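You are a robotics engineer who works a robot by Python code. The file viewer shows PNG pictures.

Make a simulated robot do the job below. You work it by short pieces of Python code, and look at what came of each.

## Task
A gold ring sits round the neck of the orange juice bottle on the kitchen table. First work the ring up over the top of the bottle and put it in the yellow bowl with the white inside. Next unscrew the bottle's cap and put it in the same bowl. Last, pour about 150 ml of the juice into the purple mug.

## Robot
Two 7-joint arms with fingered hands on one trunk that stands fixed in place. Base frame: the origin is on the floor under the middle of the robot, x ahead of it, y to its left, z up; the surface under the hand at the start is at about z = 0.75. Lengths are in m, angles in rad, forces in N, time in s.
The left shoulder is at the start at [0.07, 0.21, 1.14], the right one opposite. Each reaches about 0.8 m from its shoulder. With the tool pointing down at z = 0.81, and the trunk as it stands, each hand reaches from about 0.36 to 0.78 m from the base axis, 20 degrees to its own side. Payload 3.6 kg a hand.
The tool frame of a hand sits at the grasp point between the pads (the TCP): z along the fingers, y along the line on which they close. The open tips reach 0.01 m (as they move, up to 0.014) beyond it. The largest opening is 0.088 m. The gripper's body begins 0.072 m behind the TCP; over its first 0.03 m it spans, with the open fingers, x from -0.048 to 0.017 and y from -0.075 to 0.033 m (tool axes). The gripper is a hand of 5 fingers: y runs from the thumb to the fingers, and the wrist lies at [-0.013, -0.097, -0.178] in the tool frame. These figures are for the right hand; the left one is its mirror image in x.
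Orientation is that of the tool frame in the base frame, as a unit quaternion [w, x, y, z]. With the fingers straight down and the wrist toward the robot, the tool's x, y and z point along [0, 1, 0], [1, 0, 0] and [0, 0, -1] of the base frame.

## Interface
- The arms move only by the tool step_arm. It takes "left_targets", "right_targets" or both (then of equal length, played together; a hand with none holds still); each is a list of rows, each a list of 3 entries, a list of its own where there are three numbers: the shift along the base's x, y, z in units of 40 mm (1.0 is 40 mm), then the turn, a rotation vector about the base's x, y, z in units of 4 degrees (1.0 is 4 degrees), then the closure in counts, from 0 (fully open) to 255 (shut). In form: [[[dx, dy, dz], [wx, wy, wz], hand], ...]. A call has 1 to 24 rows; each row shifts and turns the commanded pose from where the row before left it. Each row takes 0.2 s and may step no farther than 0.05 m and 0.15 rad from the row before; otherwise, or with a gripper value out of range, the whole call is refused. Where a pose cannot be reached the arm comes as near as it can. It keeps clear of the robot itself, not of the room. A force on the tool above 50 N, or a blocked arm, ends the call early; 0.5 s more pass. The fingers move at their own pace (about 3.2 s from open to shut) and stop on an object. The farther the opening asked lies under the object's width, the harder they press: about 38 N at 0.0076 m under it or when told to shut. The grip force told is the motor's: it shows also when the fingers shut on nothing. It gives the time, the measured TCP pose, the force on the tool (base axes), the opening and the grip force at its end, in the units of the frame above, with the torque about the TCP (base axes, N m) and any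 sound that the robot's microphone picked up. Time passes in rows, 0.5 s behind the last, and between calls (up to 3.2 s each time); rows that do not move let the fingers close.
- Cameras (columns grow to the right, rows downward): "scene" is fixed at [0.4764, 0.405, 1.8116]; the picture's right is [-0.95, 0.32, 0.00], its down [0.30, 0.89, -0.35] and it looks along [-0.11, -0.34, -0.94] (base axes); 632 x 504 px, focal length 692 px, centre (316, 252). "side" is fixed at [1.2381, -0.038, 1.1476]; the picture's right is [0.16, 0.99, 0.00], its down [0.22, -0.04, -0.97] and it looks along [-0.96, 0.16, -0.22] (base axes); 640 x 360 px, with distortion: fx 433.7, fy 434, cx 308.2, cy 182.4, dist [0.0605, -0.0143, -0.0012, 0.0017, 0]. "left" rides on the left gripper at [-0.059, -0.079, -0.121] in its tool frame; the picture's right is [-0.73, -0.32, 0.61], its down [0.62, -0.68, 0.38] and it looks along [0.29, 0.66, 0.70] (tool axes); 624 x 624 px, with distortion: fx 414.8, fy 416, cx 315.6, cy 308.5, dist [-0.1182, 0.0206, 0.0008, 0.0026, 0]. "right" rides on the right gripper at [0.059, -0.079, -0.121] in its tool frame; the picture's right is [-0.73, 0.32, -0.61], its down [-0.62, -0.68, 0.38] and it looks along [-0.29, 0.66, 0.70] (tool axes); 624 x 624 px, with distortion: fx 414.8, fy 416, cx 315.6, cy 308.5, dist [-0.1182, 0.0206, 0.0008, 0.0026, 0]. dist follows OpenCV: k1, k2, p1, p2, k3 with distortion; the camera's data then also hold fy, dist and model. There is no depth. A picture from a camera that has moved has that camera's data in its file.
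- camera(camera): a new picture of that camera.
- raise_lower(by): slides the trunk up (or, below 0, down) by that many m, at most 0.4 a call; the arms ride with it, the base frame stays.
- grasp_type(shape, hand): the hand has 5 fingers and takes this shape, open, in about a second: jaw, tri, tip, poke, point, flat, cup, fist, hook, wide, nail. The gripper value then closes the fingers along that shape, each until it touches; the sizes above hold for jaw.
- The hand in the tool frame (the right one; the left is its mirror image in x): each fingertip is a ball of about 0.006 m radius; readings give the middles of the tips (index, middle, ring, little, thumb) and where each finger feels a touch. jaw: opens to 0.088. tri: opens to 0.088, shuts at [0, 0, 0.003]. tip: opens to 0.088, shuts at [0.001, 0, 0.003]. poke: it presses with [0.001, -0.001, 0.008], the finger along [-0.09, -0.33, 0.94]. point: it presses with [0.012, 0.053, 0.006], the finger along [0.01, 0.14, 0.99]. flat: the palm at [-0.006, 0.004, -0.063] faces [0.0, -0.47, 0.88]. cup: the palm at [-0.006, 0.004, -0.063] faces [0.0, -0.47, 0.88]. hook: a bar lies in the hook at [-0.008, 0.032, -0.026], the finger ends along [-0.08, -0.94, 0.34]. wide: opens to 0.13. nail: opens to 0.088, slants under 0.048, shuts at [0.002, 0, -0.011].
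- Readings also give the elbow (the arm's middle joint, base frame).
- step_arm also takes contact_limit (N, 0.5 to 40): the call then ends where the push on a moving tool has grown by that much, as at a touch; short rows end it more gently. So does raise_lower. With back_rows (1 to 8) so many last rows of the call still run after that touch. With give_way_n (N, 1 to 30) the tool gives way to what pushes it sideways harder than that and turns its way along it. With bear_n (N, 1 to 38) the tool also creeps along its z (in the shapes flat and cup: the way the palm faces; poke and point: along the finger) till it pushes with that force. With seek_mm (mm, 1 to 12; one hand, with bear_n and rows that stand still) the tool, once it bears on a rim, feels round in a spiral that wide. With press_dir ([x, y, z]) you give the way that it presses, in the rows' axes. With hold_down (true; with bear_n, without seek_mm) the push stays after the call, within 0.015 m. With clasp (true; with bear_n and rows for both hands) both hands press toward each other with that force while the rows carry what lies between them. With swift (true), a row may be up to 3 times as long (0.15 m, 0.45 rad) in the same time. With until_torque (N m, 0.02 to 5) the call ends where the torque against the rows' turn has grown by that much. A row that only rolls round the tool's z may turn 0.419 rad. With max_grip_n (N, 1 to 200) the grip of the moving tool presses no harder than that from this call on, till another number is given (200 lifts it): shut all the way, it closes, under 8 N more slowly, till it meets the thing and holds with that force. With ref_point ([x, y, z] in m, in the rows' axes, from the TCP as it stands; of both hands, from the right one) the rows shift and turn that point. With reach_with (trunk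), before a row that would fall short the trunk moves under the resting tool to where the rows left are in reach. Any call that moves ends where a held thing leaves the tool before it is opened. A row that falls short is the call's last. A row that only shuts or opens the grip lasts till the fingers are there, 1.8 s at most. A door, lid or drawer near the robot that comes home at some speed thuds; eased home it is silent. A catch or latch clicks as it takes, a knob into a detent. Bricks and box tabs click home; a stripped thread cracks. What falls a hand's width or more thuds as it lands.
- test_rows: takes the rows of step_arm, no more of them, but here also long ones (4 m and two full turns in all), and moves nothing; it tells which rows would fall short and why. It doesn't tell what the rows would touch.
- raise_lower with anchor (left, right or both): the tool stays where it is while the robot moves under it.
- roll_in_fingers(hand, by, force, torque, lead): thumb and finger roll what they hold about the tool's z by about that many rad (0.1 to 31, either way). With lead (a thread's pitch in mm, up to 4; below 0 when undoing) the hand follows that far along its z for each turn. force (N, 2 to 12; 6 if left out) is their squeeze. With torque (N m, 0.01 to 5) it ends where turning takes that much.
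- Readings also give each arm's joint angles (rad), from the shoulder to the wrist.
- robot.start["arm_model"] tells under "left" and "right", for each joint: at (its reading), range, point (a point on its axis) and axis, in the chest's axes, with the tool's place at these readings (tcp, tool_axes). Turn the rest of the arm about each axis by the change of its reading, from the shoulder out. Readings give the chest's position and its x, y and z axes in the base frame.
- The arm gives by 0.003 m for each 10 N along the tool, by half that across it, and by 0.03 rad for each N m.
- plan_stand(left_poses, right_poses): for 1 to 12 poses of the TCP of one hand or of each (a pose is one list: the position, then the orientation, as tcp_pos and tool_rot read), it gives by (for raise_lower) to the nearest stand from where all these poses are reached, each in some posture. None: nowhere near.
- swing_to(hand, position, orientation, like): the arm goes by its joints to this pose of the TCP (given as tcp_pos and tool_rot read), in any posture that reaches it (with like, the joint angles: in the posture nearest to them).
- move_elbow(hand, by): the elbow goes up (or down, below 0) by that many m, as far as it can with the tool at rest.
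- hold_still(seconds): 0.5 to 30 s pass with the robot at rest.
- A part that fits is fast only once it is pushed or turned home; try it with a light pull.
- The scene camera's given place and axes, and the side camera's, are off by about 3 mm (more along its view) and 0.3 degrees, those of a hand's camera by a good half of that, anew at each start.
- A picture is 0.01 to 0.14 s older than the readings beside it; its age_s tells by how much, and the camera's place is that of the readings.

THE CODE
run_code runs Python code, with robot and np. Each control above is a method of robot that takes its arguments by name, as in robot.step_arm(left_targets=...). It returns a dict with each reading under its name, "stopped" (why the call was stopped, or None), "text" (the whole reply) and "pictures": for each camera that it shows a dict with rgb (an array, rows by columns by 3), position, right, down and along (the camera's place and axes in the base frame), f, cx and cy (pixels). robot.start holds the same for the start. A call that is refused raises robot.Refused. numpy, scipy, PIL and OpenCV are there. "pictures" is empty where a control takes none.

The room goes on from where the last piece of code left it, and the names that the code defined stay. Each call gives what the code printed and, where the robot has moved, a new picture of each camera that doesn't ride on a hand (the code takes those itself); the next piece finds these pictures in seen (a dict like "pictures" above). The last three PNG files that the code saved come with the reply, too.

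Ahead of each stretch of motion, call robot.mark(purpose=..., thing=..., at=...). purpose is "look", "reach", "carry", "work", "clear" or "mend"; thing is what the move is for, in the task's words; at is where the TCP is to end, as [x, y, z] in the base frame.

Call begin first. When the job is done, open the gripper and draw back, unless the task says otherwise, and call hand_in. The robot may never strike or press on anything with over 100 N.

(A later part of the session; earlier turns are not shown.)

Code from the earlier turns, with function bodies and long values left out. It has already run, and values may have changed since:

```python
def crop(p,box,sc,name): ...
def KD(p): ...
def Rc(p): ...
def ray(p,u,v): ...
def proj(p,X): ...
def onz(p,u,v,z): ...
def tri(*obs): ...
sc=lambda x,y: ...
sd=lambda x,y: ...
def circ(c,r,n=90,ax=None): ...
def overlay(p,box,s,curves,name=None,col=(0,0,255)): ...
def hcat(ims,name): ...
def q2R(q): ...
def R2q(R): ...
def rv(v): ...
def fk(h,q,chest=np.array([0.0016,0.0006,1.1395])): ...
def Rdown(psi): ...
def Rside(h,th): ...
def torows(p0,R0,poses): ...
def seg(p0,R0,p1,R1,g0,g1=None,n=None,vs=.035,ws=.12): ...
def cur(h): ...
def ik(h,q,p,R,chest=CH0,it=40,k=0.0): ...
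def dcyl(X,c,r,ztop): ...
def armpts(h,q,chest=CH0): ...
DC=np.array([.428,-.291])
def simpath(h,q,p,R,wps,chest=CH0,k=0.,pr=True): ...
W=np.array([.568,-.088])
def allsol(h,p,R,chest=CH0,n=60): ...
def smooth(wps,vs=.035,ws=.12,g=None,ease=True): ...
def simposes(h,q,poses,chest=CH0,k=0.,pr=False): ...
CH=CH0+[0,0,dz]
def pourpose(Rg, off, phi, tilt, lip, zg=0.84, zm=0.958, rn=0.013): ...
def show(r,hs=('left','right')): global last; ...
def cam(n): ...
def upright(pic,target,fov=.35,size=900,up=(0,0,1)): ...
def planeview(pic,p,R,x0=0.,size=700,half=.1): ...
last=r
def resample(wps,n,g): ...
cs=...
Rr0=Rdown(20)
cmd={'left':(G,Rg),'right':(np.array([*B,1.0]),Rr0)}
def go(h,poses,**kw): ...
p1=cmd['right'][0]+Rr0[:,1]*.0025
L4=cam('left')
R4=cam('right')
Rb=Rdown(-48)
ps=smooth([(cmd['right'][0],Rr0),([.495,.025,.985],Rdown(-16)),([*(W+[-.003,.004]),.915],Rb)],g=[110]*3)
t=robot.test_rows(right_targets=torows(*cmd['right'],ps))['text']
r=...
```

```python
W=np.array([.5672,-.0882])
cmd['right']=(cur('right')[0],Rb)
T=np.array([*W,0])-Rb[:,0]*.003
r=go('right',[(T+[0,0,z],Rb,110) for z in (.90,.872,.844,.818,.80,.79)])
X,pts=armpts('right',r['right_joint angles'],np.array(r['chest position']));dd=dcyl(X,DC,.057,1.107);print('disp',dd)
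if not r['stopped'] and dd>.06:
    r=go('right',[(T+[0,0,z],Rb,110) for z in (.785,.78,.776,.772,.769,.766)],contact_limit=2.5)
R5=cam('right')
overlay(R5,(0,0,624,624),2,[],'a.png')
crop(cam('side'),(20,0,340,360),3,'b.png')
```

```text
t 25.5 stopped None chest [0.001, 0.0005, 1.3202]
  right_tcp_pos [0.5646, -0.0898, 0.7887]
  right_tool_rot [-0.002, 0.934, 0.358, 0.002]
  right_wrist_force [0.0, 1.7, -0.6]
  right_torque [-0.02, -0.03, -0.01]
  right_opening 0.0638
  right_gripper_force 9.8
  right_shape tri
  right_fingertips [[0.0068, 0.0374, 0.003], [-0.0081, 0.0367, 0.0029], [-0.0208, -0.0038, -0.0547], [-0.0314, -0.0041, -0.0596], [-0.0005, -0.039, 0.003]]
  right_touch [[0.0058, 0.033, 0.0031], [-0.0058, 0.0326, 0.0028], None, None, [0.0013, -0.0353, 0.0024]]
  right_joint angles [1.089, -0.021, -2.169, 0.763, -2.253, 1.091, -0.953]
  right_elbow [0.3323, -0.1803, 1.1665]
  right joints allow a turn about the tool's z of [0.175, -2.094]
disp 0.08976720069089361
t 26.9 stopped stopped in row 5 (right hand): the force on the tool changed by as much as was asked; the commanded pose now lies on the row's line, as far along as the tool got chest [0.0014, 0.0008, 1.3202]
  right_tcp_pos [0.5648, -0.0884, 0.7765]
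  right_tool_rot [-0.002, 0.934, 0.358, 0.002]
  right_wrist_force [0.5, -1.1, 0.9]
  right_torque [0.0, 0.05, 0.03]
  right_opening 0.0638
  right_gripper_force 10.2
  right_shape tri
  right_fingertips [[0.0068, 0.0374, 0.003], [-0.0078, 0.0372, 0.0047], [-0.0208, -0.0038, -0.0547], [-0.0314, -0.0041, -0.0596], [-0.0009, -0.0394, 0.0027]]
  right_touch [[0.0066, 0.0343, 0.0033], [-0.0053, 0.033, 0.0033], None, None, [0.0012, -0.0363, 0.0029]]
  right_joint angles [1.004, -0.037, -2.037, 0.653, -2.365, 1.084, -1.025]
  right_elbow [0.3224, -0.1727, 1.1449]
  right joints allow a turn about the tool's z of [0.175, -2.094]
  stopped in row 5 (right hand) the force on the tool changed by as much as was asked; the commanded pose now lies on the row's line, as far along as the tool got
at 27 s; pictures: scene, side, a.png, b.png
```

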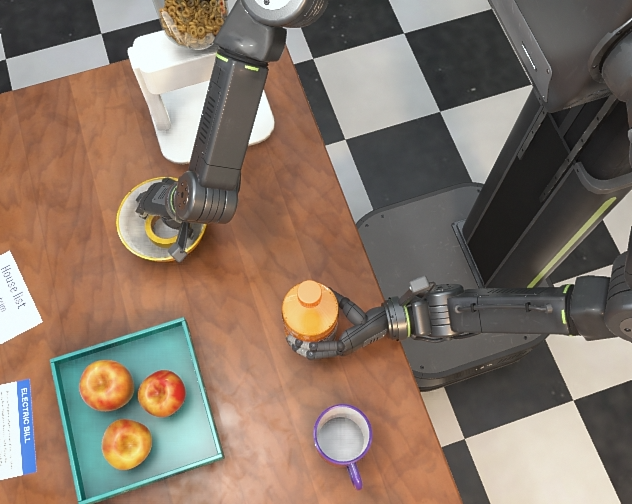

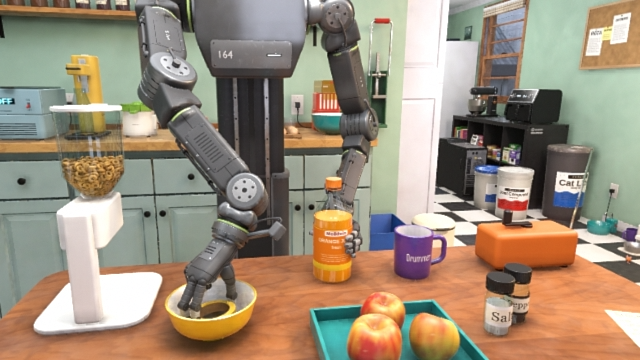

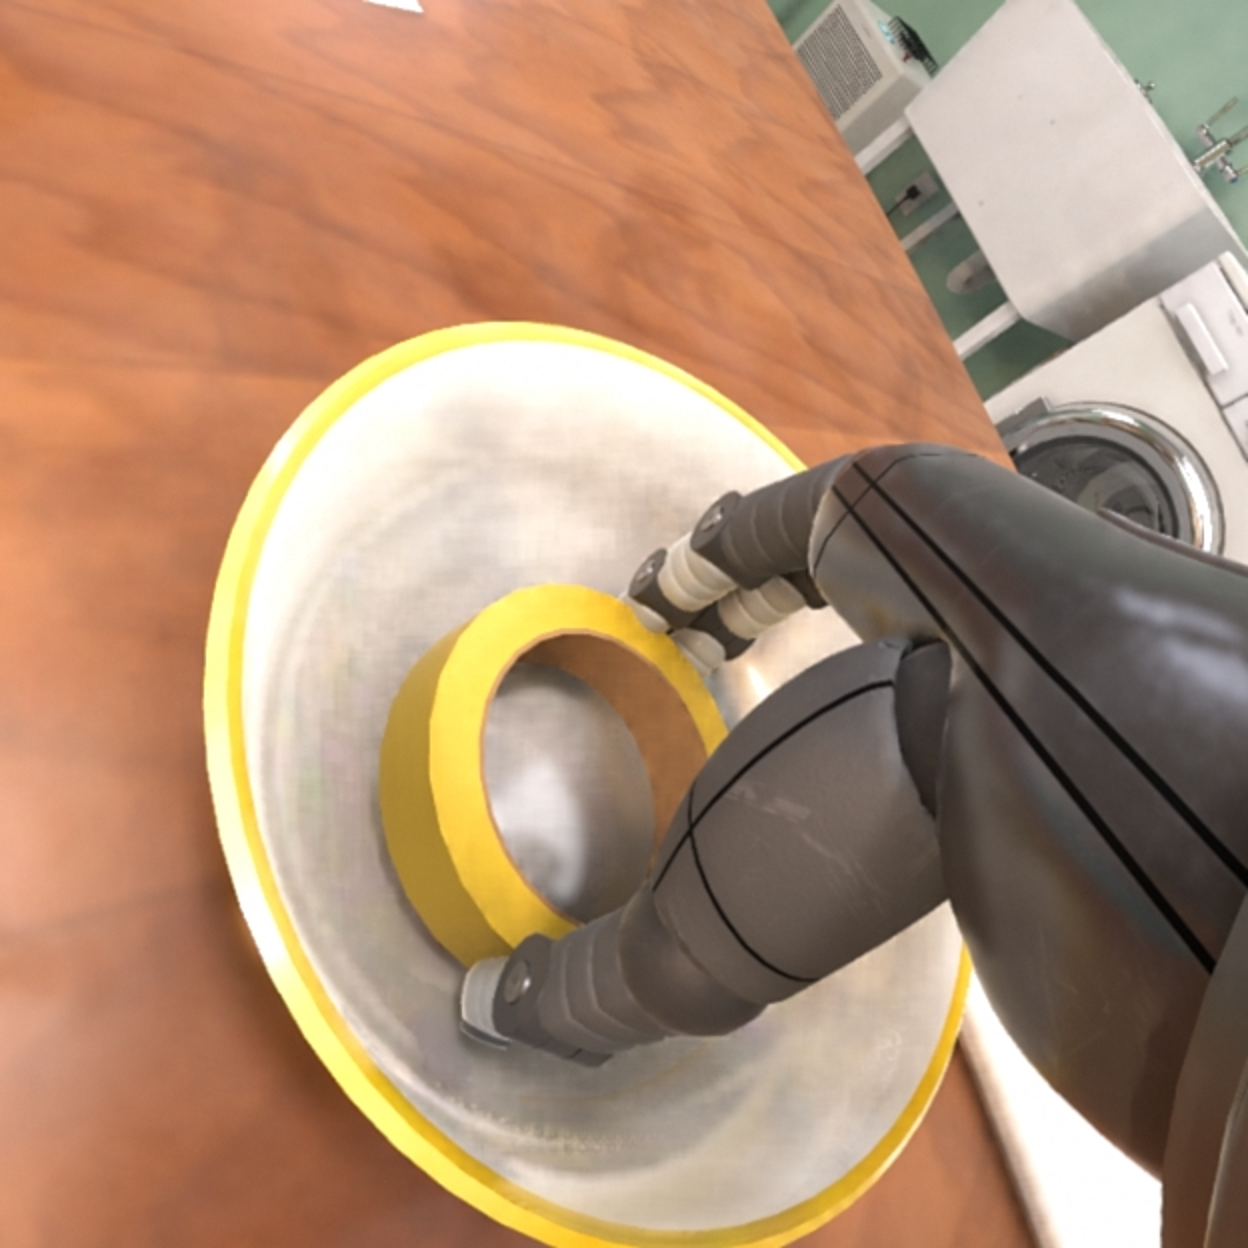

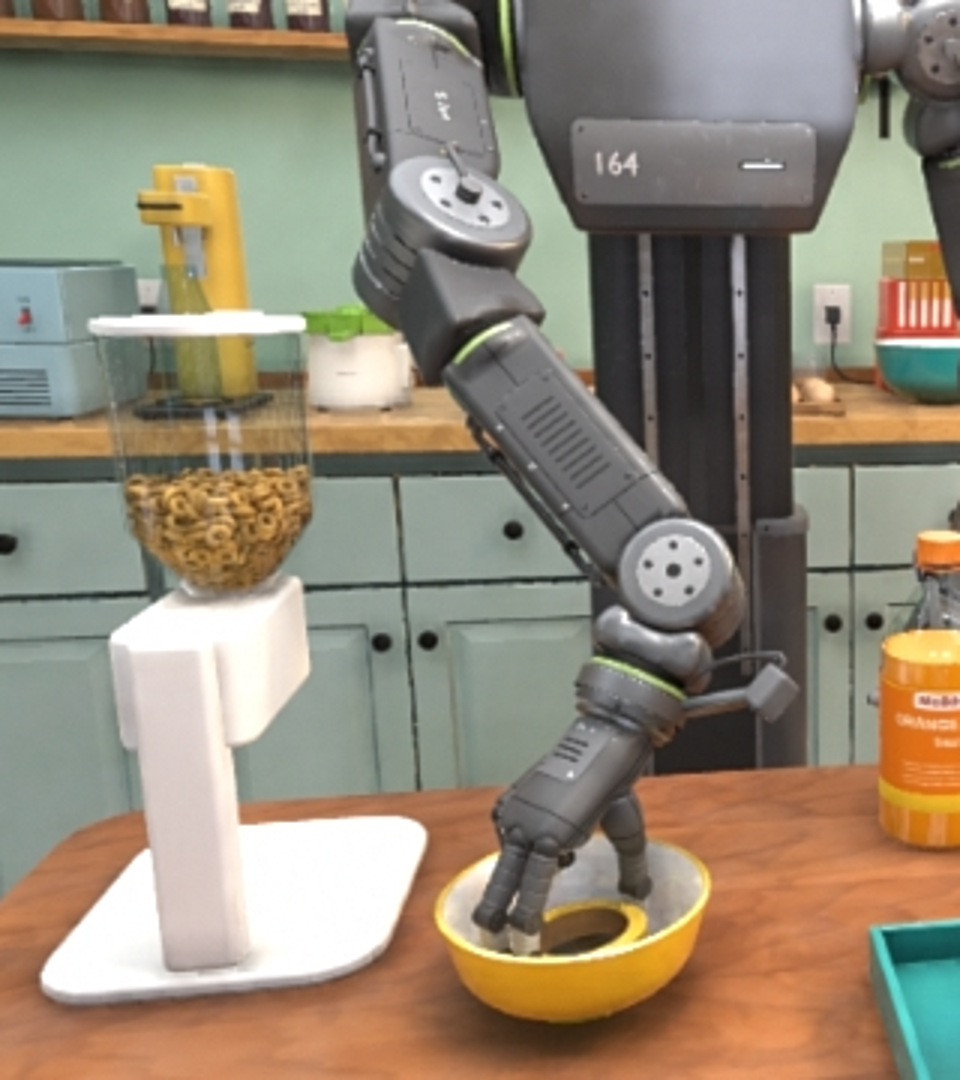

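```python
L5=cam('left');Sc=cam('scene');Sd=cam('side')
C=np.array([.4005,.1485])
def capc(C,z0=.9435,z1=.9605): return [circ([*C,z1],.0155,40),circ([*C,z0],.0155,40)]
a=overlay(Sc,(285,270,335,320),12,capc(C)[:1]);b=overlay(Sd,(310,165,360,215),12,capc(C));c=overlay(L5,(474,70,624,240),4,capc(C))
hcat([a,b,c],'a.png')
p0=cur('right')[0]
for a0,a1 in ((-15,105),(-15,120),(-25,110),(-10,135)):
    ps=[(p0+[0,0,.1],Rb,40),([.49,.03,1.0],Rdown(-25),40),([*C,1.0],Rdown(a0),40),([*C,.956],Rdown(a0),40)]+seg([*C,.956],Rdown(a0),[*C,.957],Rdown(a1),40,n=16)
    print(a0,a1,robot.test_rows(right_targets=torows(p0,Rb,ps))['text'].split('\n')[0])
```

```text
-15 105 every row is in reach
-15 120 right hand would fall short: row 20 (row 20: joint 3, 5 at its end (1 is at the shoulder); short by 0.002 m and 0.052 rad; another posture of the arm reaches the last pose; with reach_with the robot looks for a place from which the rows are in reach)
-25 110 right hand would fall short: row 4 (row 4: joint 2, 6 at its end (1 is at the shoulder); short by 0.044 m and 0.017 rad; another posture of the arm reaches the last pose; with reach_with the robot looks for a place from which the rows are in reach)
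-10 135 right hand would fall short: row 19, 20 (row 19: joint 3, 5 at its end (1 is at the shoulder); short by 0.002 m and 0.175 rad; another posture of the arm reaches the last pose; with reach_with the robot looks for a place from which the rows are in reach)
at 27 s; pictures: scene, side, a.png
```

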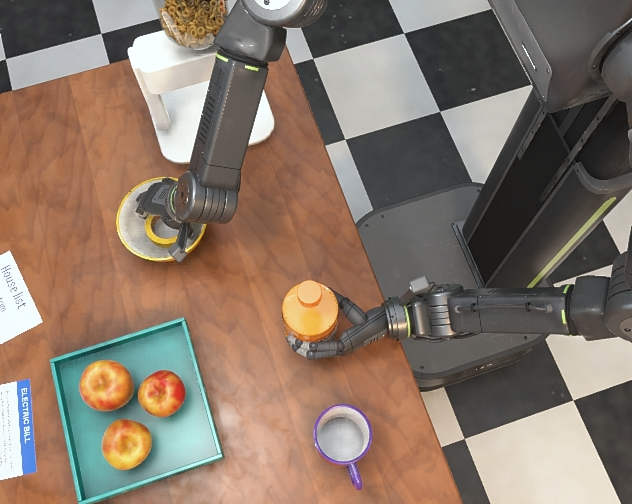

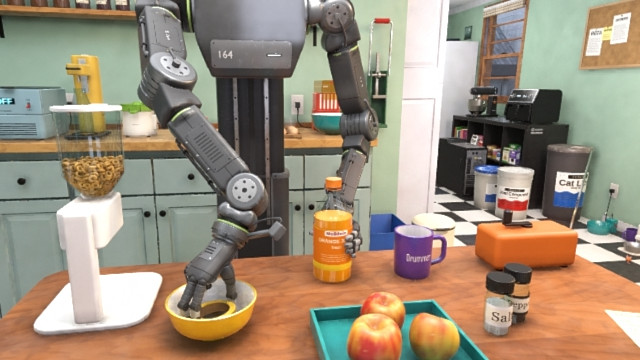

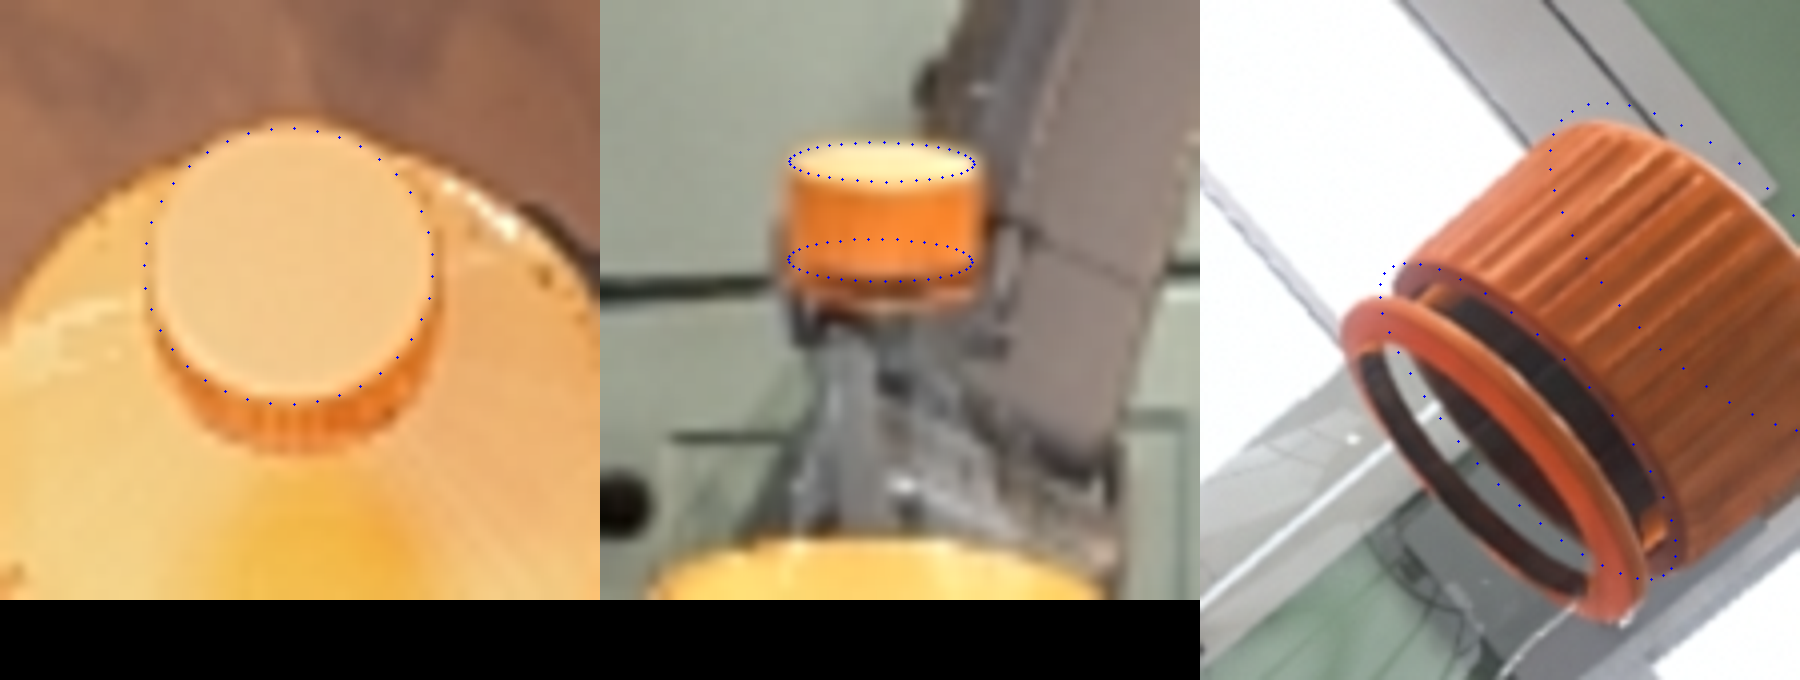

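```python
C=np.array([.400,.1484])
p0=cur('right')[0];cmd['right']=(p0,Rb)
robot.mark(purpose='clear',thing='gold ring',at=(p0+[0,0,.07]).tolist())
r=go('right',[(p0,Rb,38)]+[(p0+[0,0,z],Rb,38) for z in (.006,.02,.042,.07)])
R6=cam('right');overlay(R6,(0,0,624,624),1,[],'a.png')
if r['right_gripper_force']<2 and not r['stopped']:
    Rc0=Rdown(-10)
    ps=smooth([cmd['right'],([.555,-.07,.93],Rdown(-44)),([.48,.04,1.005],Rdown(-22)),([*C,.99],Rc0)],g=[38,45,80,100])
    t=robot.test_rows(right_targets=torows(*cmd['right'],ps))['text'];print(t)
    if t.startswith('every'):
        robot.mark(purpose='reach',thing="bottle's cap",at=[*C.tolist(),.9555])
        r=go('right',ps)
        R7=cam('right');overlay(R7,(100,230,400,580),3.5,capc(C),'b.png')
```

```text
t 29.1 stopped None chest [0.0014, 0.0006, 1.3203]
  right_tcp_pos [0.5639, -0.0878, 0.8507]
  right_tool_rot [-0.002, 0.934, 0.358, 0.003]
  right_wrist_force [-0.6, 0.3, 0.4]
  right_torque [-0.01, 0.0, 0.03]
  right_opening 0.0747
  right_gripper_force 0.0
  right_shape tri
  right_fingertips [[0.0063, 0.0434, 0.0028], [-0.0069, 0.0434, 0.0038], [-0.0206, -0.0063, -0.0467], [-0.0299, -0.0068, -0.0521], [0.0002, -0.045, 0.0026]]
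  right_joint angles [1.192, 0.127, -2.018, 1.087, -2.344, 1.286, -0.932]
  right_elbow [0.3503, -0.2213, 1.1948]
  right joints allow a turn about the tool's z of [0.698, -2.094]
every row is in reach
right fingertips at the last pose, as now bent (base frame): [[0.444, 0.148, 0.988], [0.441, 0.134, 0.987], [0.391, 0.129, 1.038], [0.388, 0.12, 1.044], [0.356, 0.156, 0.989]]
t 32.1 stopped None chest [0.0029, 0.0017, 1.3198]
  right_tcp_pos [0.4013, 0.1495, 0.9921]
  right_tool_rot [0.001, 0.767, 0.642, 0.0]
  right_wrist_force [0.0, -0.2, -0.2]
  right_torque [0.04, 0.01, 0.03]
  right_opening 0.0562
  right_gripper_force 0.1
  right_shape tri
  right_fingertips [[0.0065, 0.0334, 0.0043], [-0.0073, 0.0333, 0.0029], [-0.0208, -0.0056, -0.0459], [-0.0299, -0.0072, -0.0517], [-0.0002, -0.0329, 0.0027]]
  right_joint angles [1.606, -0.298, -2.082, 1.616, -2.121, 1.426, -0.873]
  right_elbow [0.3536, -0.0966, 1.3166]
  right joints allow a turn about the tool's z of [0.175, -2.269]
at 32 s; pictures: scene, side, a.png, b.png
```

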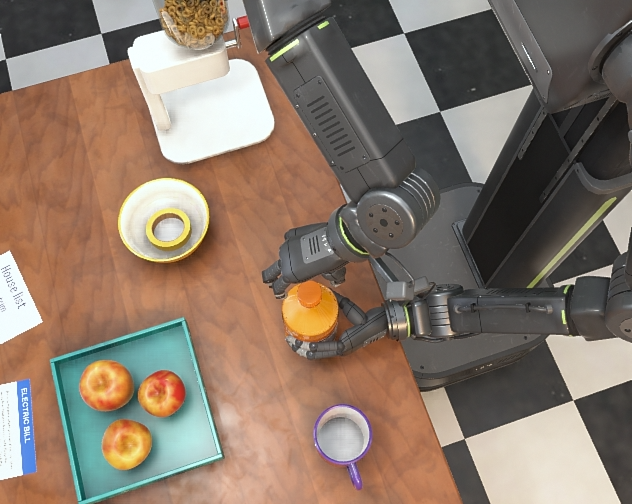

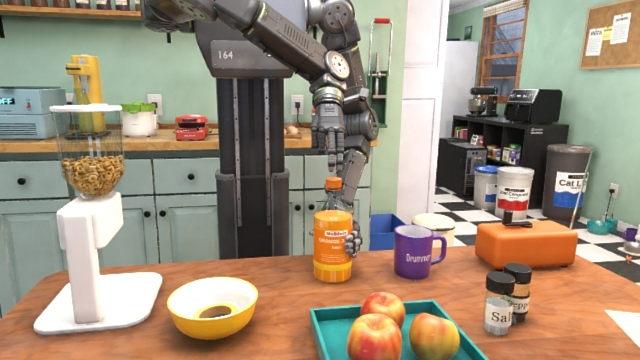

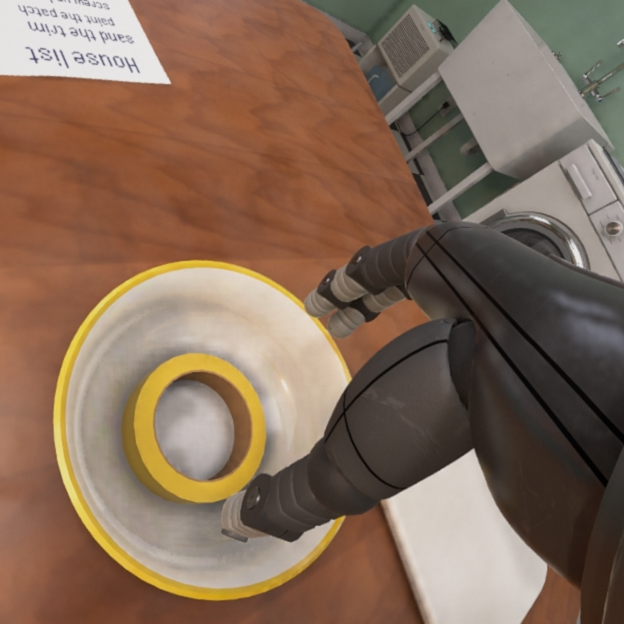

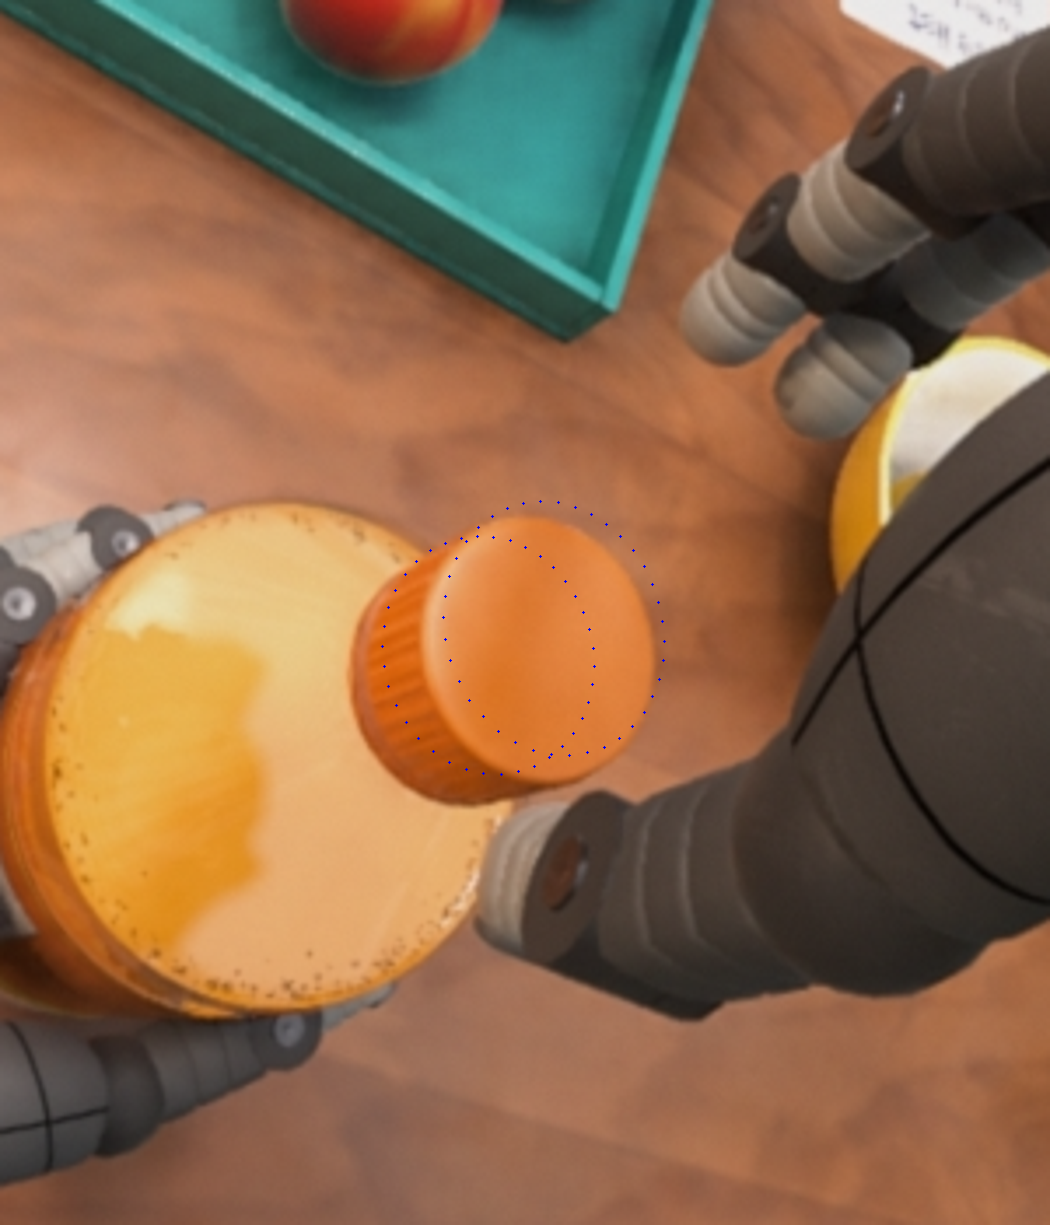

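```python
c1=onz(R7,100+539/3.5-.5,230+650/3.5-.5,.9605);print(c1)
Cg=(c1[:2]*.7+C*.3)
cmd['right']=(cur('right')[0],Rc0)
r=go('right',[(np.array([*Cg,z]),Rc0,g) for z,g in ((.98,105),(.968,112),(.96,118),(.9555,122))])
L6=cam('left');R7=cam('right')
p,R=cur('right');tips=[np.array(r['right_fingertips'])[[0,1,4]]@R.T+p]
overlay(R7,(150,230,450,580),3.5,capc(C)+tips,'a.png');overlay(L6,(424,20,624,290),4,capc(C)+tips,'b.png')
```

```text
[0.396  0.1501 0.9605]
t 34.1 stopped None chest [0.0019, 0.0005, 1.3211]
  right_tcp_pos [0.3964, 0.1482, 0.955]
  right_tool_rot [0.0, 0.766, 0.642, 0.001]
  right_wrist_force [-0.6, 0.3, 0.1]
  right_torque [-0.01, -0.05, -0.02]
  right_opening 0.0456
  right_gripper_force 0.1
  right_shape tri
  right_fingertips [[0.0072, 0.0286, 0.0027], [-0.0078, 0.0291, 0.0031], [-0.0208, -0.0056, -0.0459], [-0.0299, -0.0072, -0.0517], [0.0007, -0.0301, 0.0029]]
  right_joint angles [1.503, -0.318, -2.138, 1.555, -2.199, 1.41, -0.853]
  right_elbow [0.3524, -0.0927, 1.2844]
  right joints allow a turn about the tool's z of [0.175, -2.094]
at 34 s; pictures: scene, side, a.png, b.png
```

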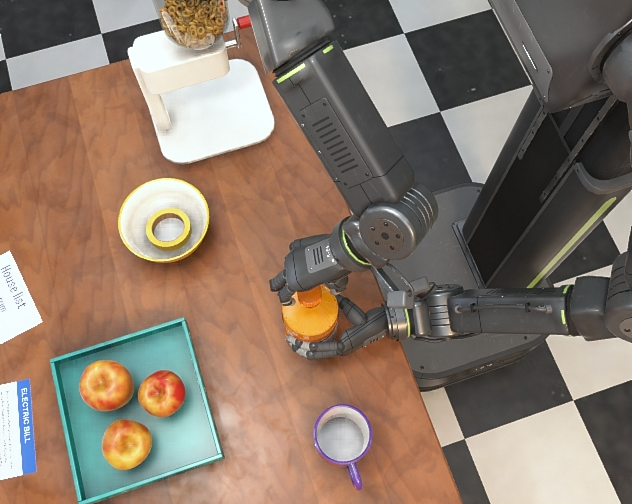

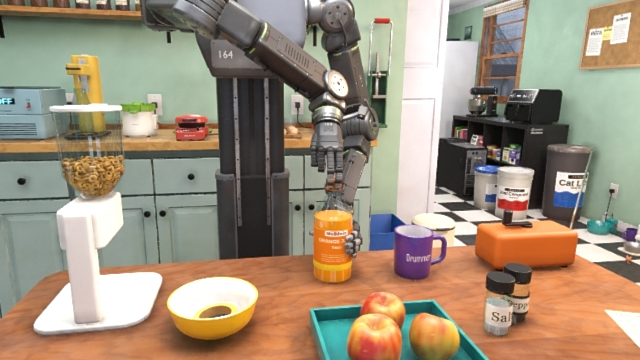

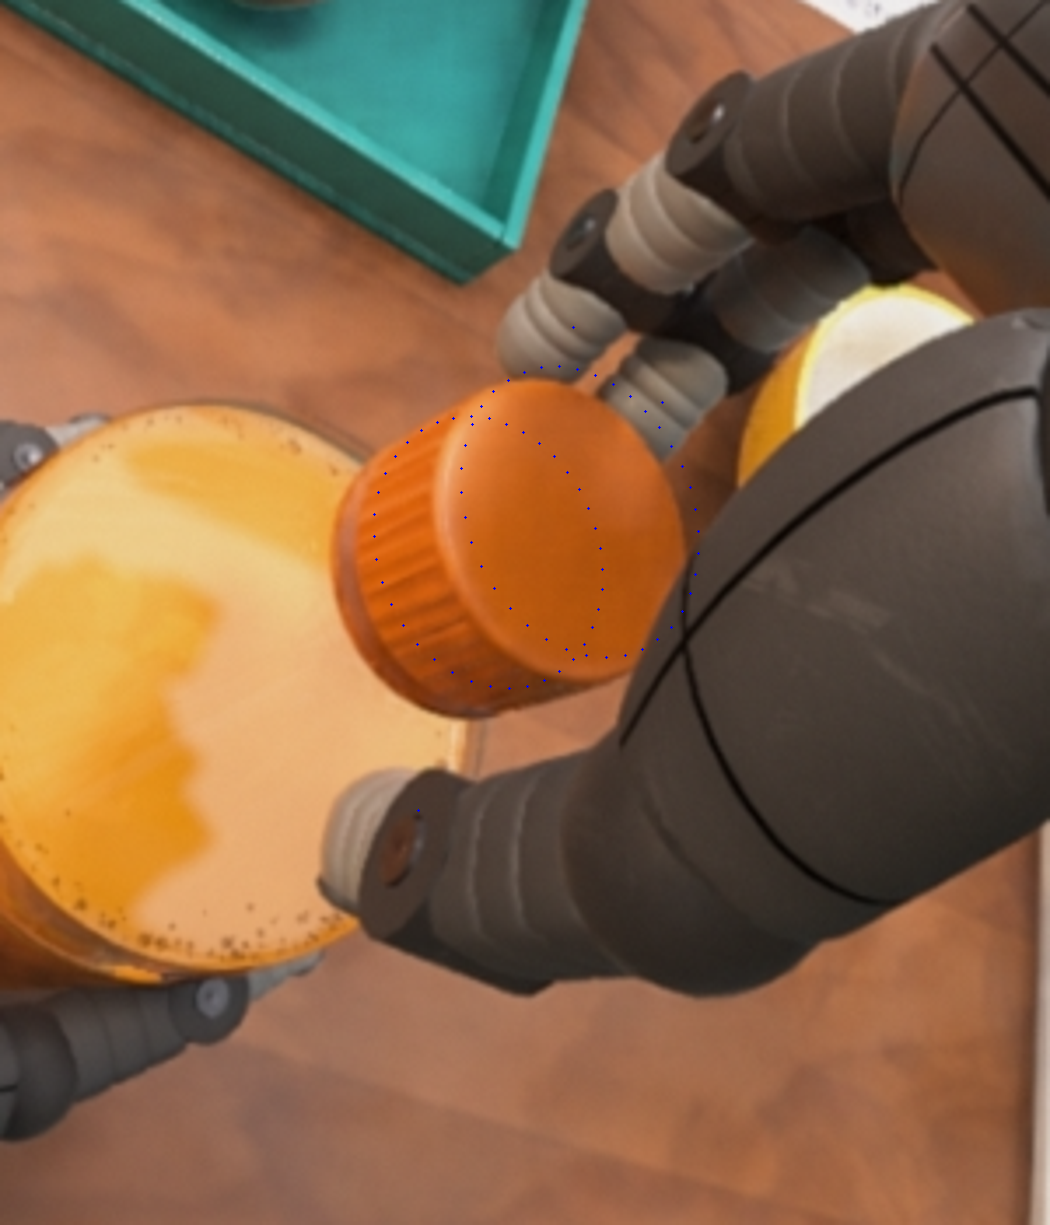

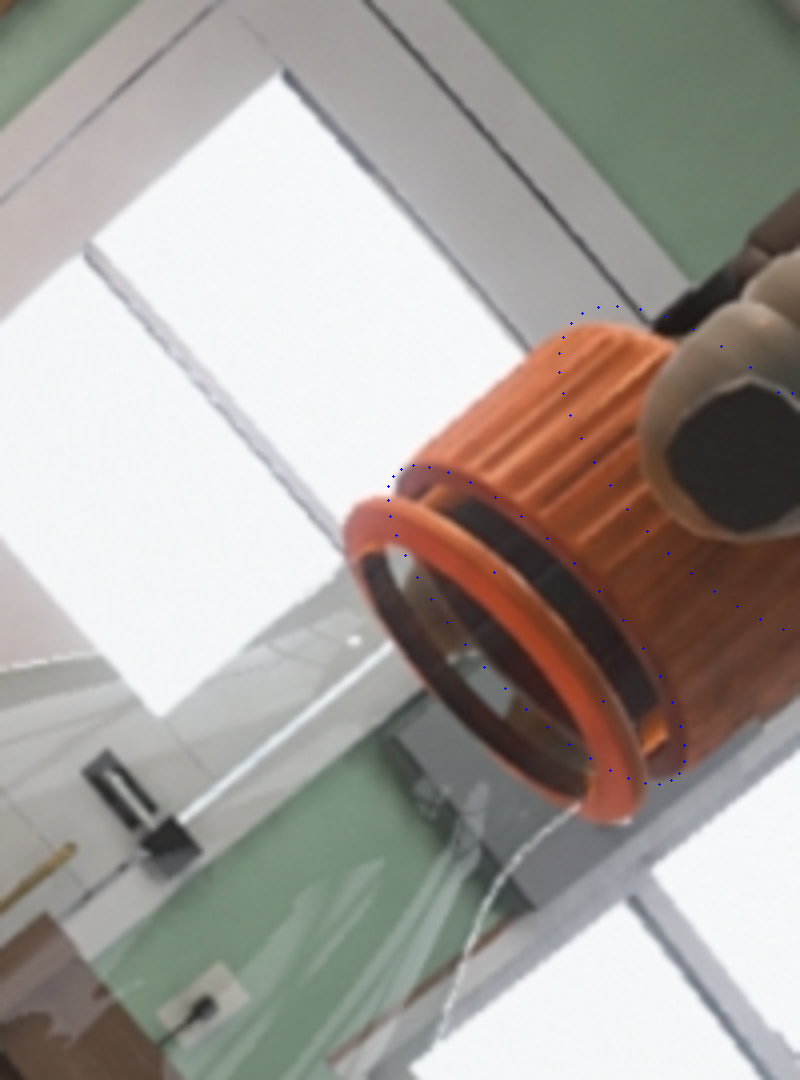

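```python
cmd['right']=(cur('right')[0],Rc0)
pc=np.array([.3992,.1485,.9548])
r=go('right',[(pc,Rc0,150),(pc,Rc0,255),(pc,Rc0,255)],max_grip_n=200)
show(r,('left',))
L6=cam('left');R7=cam('right')
overlay(R7,(150,230,450,580),3,capc(C),'a.png');overlay(L6,(424,20,624,290),4,capc(C),'b.png')
```

```text
t 35.7 stopped None chest [0.002, 0.0004, 1.3211]
  right_tcp_pos [0.3992, 0.1481, 0.9553]
  right_tool_rot [0.001, 0.767, 0.642, 0.0]
  right_wrist_force [-2.0, -2.5, 0.1]
  right_mean force [-1.25, 0.04, 0.46]
  right_torque [-0.07, -0.04, -0.16]
  right_opening 0.0199
  right_gripper_force 38.3
  right_shape tri
  right_fingertips [[0.012, 0.0188, 0.0031], [-0.008, 0.0176, 0.0024], [-0.0214, -0.0063, -0.0516], [-0.0302, -0.0066, -0.0572], [0.0008, -0.0162, 0.002]]
  right_touch [[0.0109, 0.0163, 0.0028], [-0.0044, 0.015, 0.0058], None, None, [0.0022, -0.0135, 0.002]]
  right_joint angles [1.504, -0.316, -2.138, 1.55, -2.197, 1.408, -0.86]
  right_elbow [0.3518, -0.0927, 1.2867]
  right joints allow a turn about the tool's z of [0.175, -2.094]
t 35.7 stopped None chest [0.002, 0.0004, 1.3211]
  left_tcp_pos [0.4045, 0.1414, 0.8412]
  left_tool_rot [0.653, 0.272, 0.653, -0.269]
  left_wrist_force [2.7, 2.4, 0.4]
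  left_mean force [1.46, -0.12, 0.12]
  left_torque [0.01, 0.0, 0.07]
  left_opening 0.0716
  left_gripper_force 38.0
  left_shape wide
  left_fingertips [[-0.0048, 0.0445, 0.0015], [0.0083, 0.0443, 0.0036], [0.023, 0.0442, 0.0009], [0.0368, 0.0491, -0.0168], [-0.0005, -0.0392, 0.0033]]
  left_touch [[-0.0057, 0.042, -0.0175], [0.0089, 0.0412, 0.0023], [0.0232, 0.0411, 0.0019], None, [-0.0023, -0.0348, -0.0187]]
  left_joint angles [-0.237, 0.36, -0.592, 1.299, 0.801, 0.764, 1.101]
  left_elbow [0.0277, 0.3026, 1.0298]
at 36 s; pictures: scene, side, a.png, b.png
```

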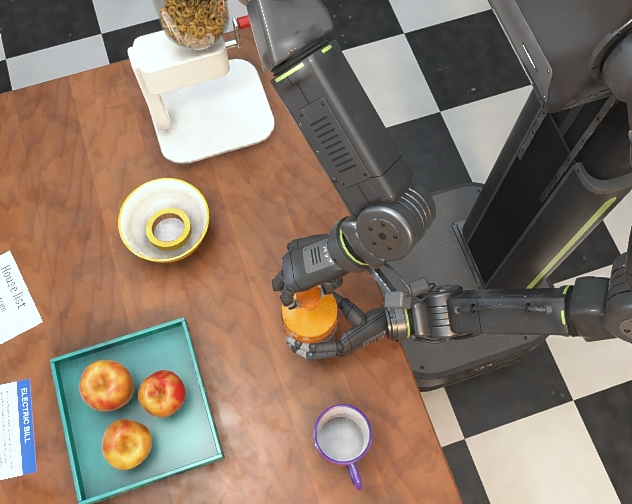

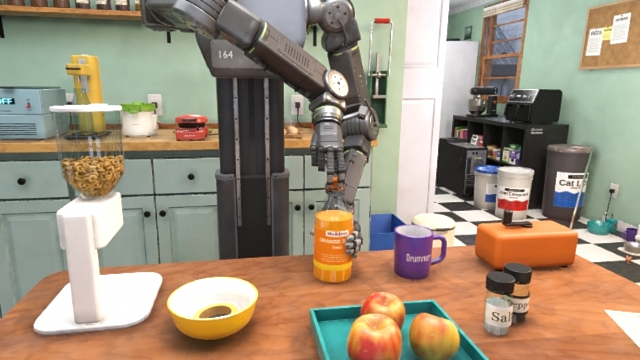

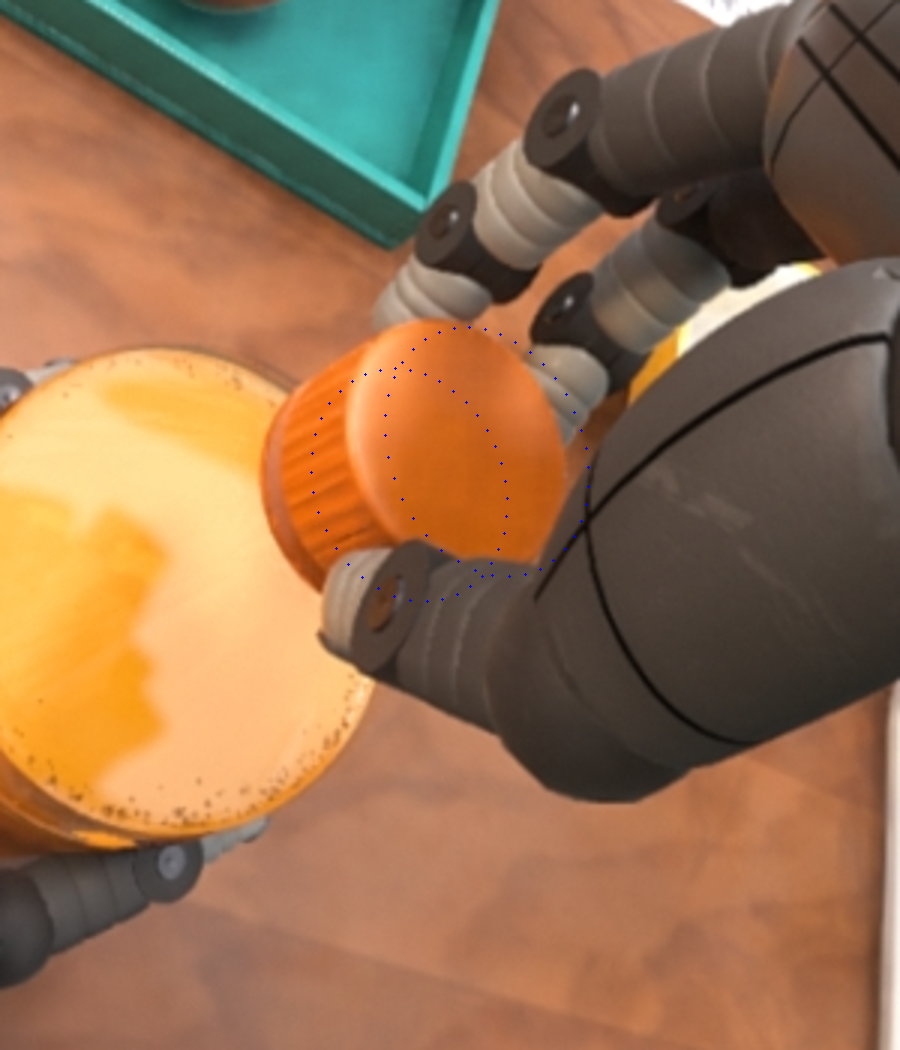

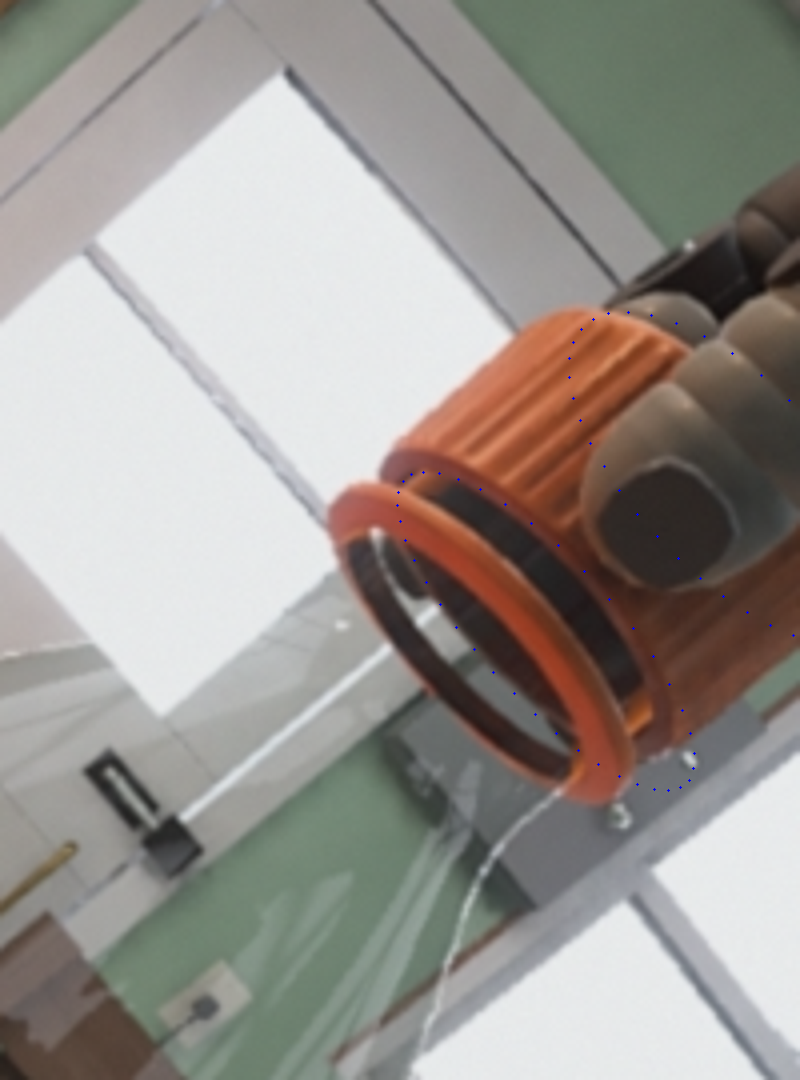

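```python
offc=np.array([.002,.0018,0])
cc=pc+Rc0@offc;print(cc)
def cappose(psi,z,g,c=None):
    R=Rdown(psi);c=cc if c is None else c
    return (np.array([c[0],c[1],z])-R@offc,R,g)
robot.mark(purpose='work',thing="bottle's cap",at=pc.tolist())
r=go('right',[cappose(a,.9548,255) for a in (-7,-3,2,8,14,20,26)])
show(r,('left',))
L7=cam('left');R8=cam('right')
overlay(R8,(150,230,450,580),3,capc(C),'a.png');hcat([overlay(L6,(0,0,624,624),1.3,[]),overlay(L7,(0,0,624,624),1.3,[])],'b.png')
```

```text
[0.4013 0.1502 0.9548]
t 37.5 stopped None chest [0.0034, 0.0012, 1.3208]
  right_tcp_pos [0.4007, 0.1472, 0.9547]
  right_tool_rot [0.003, 0.533, 0.846, 0.0]
  right_wrist_force [-1.0, -4.4, 0.8]
  right_torque [0.0, -0.16, -0.31]
  right_opening 0.0211
  right_gripper_force 37.5
  right_shape tri
  right_fingertips [[0.0044, 0.0221, 0.0031], [-0.0121, 0.0119, 0.0016], [-0.0208, -0.0047, -0.0553], [-0.0308, -0.005, -0.0588], [0.0129, -0.0129, 0.0003]]
  right_touch [[0.0047, 0.0188, 0.0027], [-0.0093, 0.0099, 0.0048], None, None, [0.0109, -0.0095, 0.0008]]
  right_joint angles [1.335, -0.028, -1.97, 1.724, -2.578, 1.21, -1.485]
  right_elbow [0.3665, -0.1751, 1.2387]
  right joints allow a turn about the tool's z of [0.698, -1.047]
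t 37.5 stopped None chest [0.0034, 0.0012, 1.3208]
  left_tcp_pos [0.4047, 0.1421, 0.8416]
  left_tool_rot [0.655, 0.269, 0.654, -0.266]
  left_wrist_force [0.1, 3.8, 0.2]
  left_torque [-0.06, 0.06, 0.27]
  left_opening 0.0725
  left_gripper_force 38.0
  left_shape wide
  left_fingertips [[-0.0052, 0.046, 0.0013], [0.0083, 0.0443, 0.0036], [0.0232, 0.0454, 0.0004], [0.0368, 0.0491, -0.0168], [-0.0005, -0.0392, 0.0033]]
  left_touch [[-0.0059, 0.0414, -0.0183], [0.009, 0.0421, 0.0024], [0.0229, 0.0411, 0.0017], None, [-0.0021, -0.0344, -0.0172]]
  left_joint angles [-0.243, 0.358, -0.586, 1.304, 0.806, 0.764, 1.096]
  left_elbow [0.0223, 0.2993, 1.0287]
at 38 s; pictures: scene, side, a.png, b.png
```

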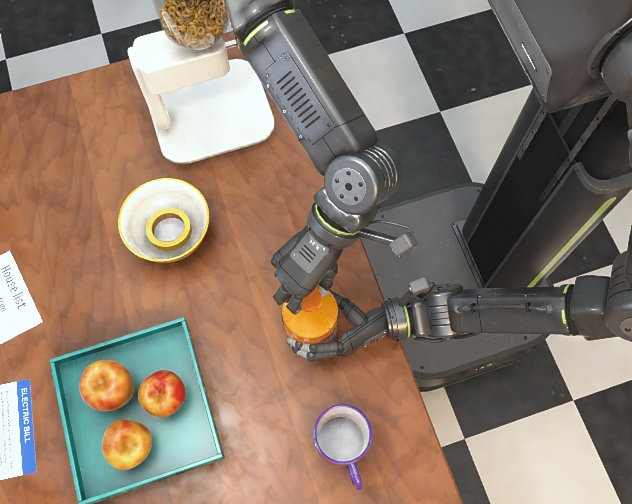

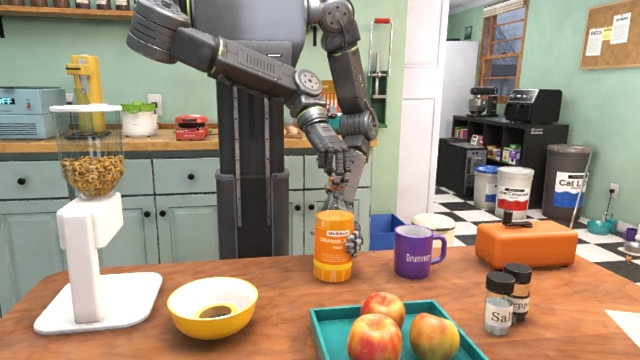

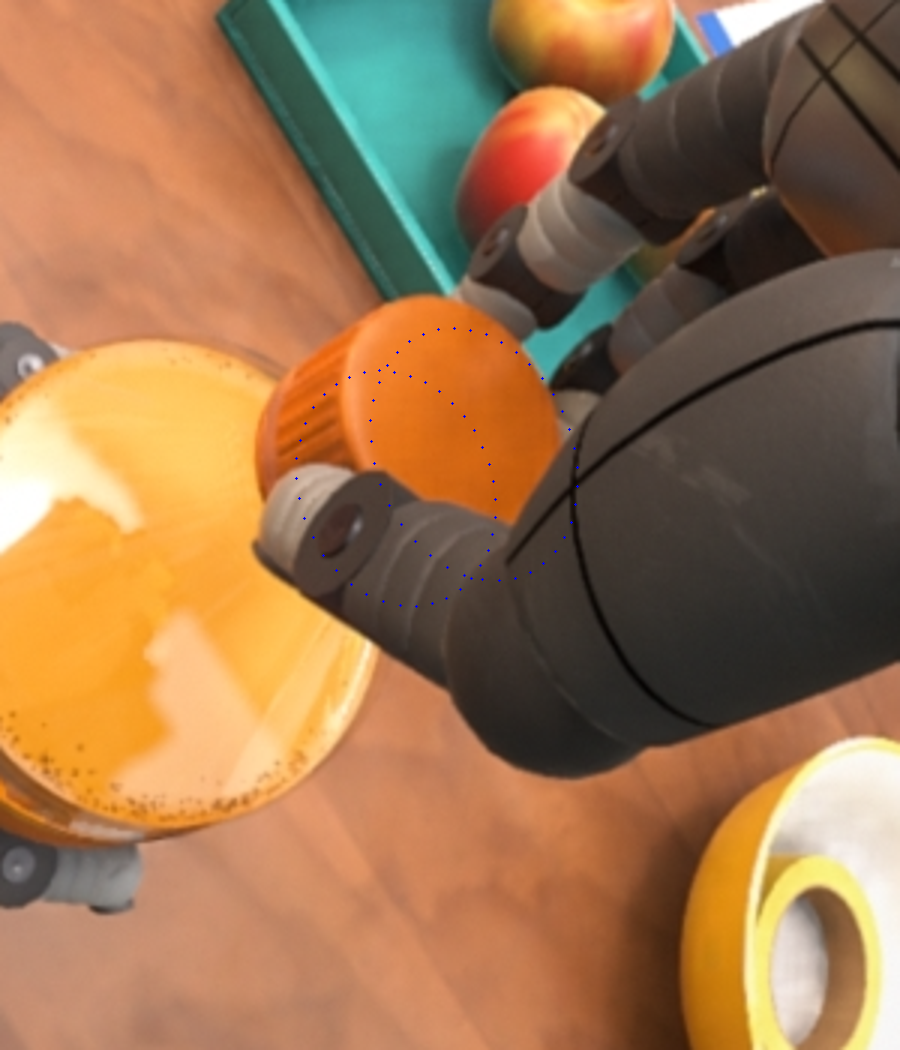

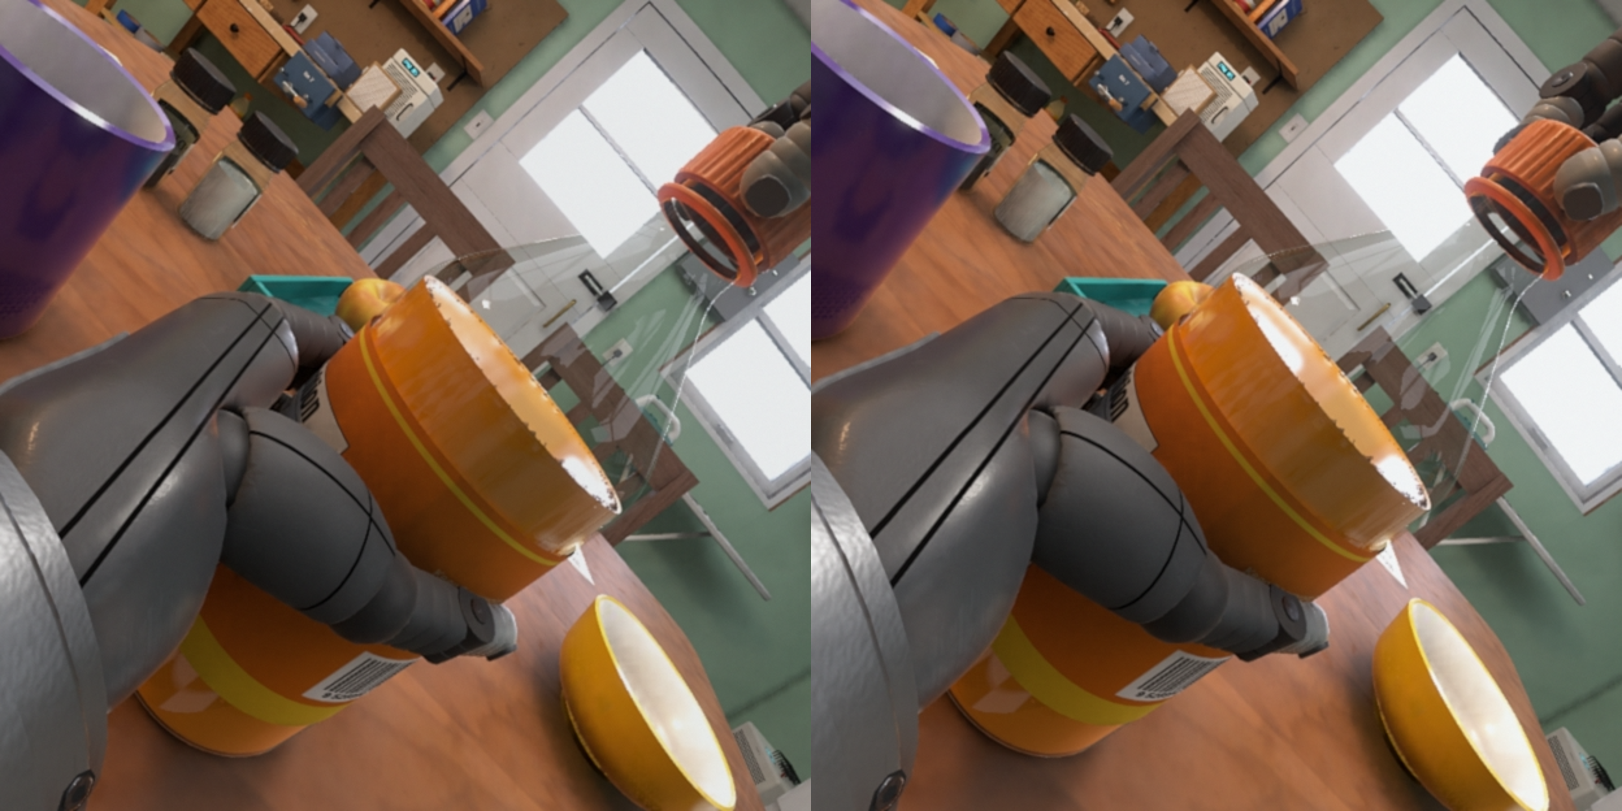

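```python
r=go('right',[cappose(a,.9548,255) for a in (31,36,41,46)])
print(r['left_torque'],r['left_wrist_force'])
L8=cam('left');R8=cam('right')
overlay(R8,(150,230,450,580),3,capc(C),'a.png');hcat([overlay(x,(474,50,624,250),4,[]) for x in (L6,L7,L8)],'b.png')
```

```text
t 38.9 stopped None chest [0.0032, 0.0015, 1.3208]
  right_tcp_pos [0.4022, 0.147, 0.9538]
  right_tool_rot [0.003, 0.38, 0.925, 0.003]
  right_wrist_force [2.6, -3.9, 1.2]
  right_torque [-0.05, -0.29, -0.47]
  right_opening 0.0177
  right_gripper_force 37.5
  right_shape tri
  right_fingertips [[0.0054, 0.021, 0.0028], [-0.01, 0.0072, 0.0001], [-0.0208, -0.0047, -0.0553], [-0.0308, -0.005, -0.0588], [0.0208, -0.0117, -0.0007]]
  right_touch [[0.0071, 0.0185, 0.0025], [-0.0071, 0.0044, 0.0043], None, None, [0.0177, -0.0087, -0.0017]]
  right_joint angles [1.403, 0.037, -2.025, 1.737, -2.548, 0.906, -1.756]
  right_elbow [0.3721, -0.195, 1.258]
  right joints allow a turn about the tool's z of [1.047, -0.698]
[-0.1, 0.01, 0.49] [-4.0, 4.8, 2.1]
at 39 s; pictures: scene, side, a.png, b.png
```

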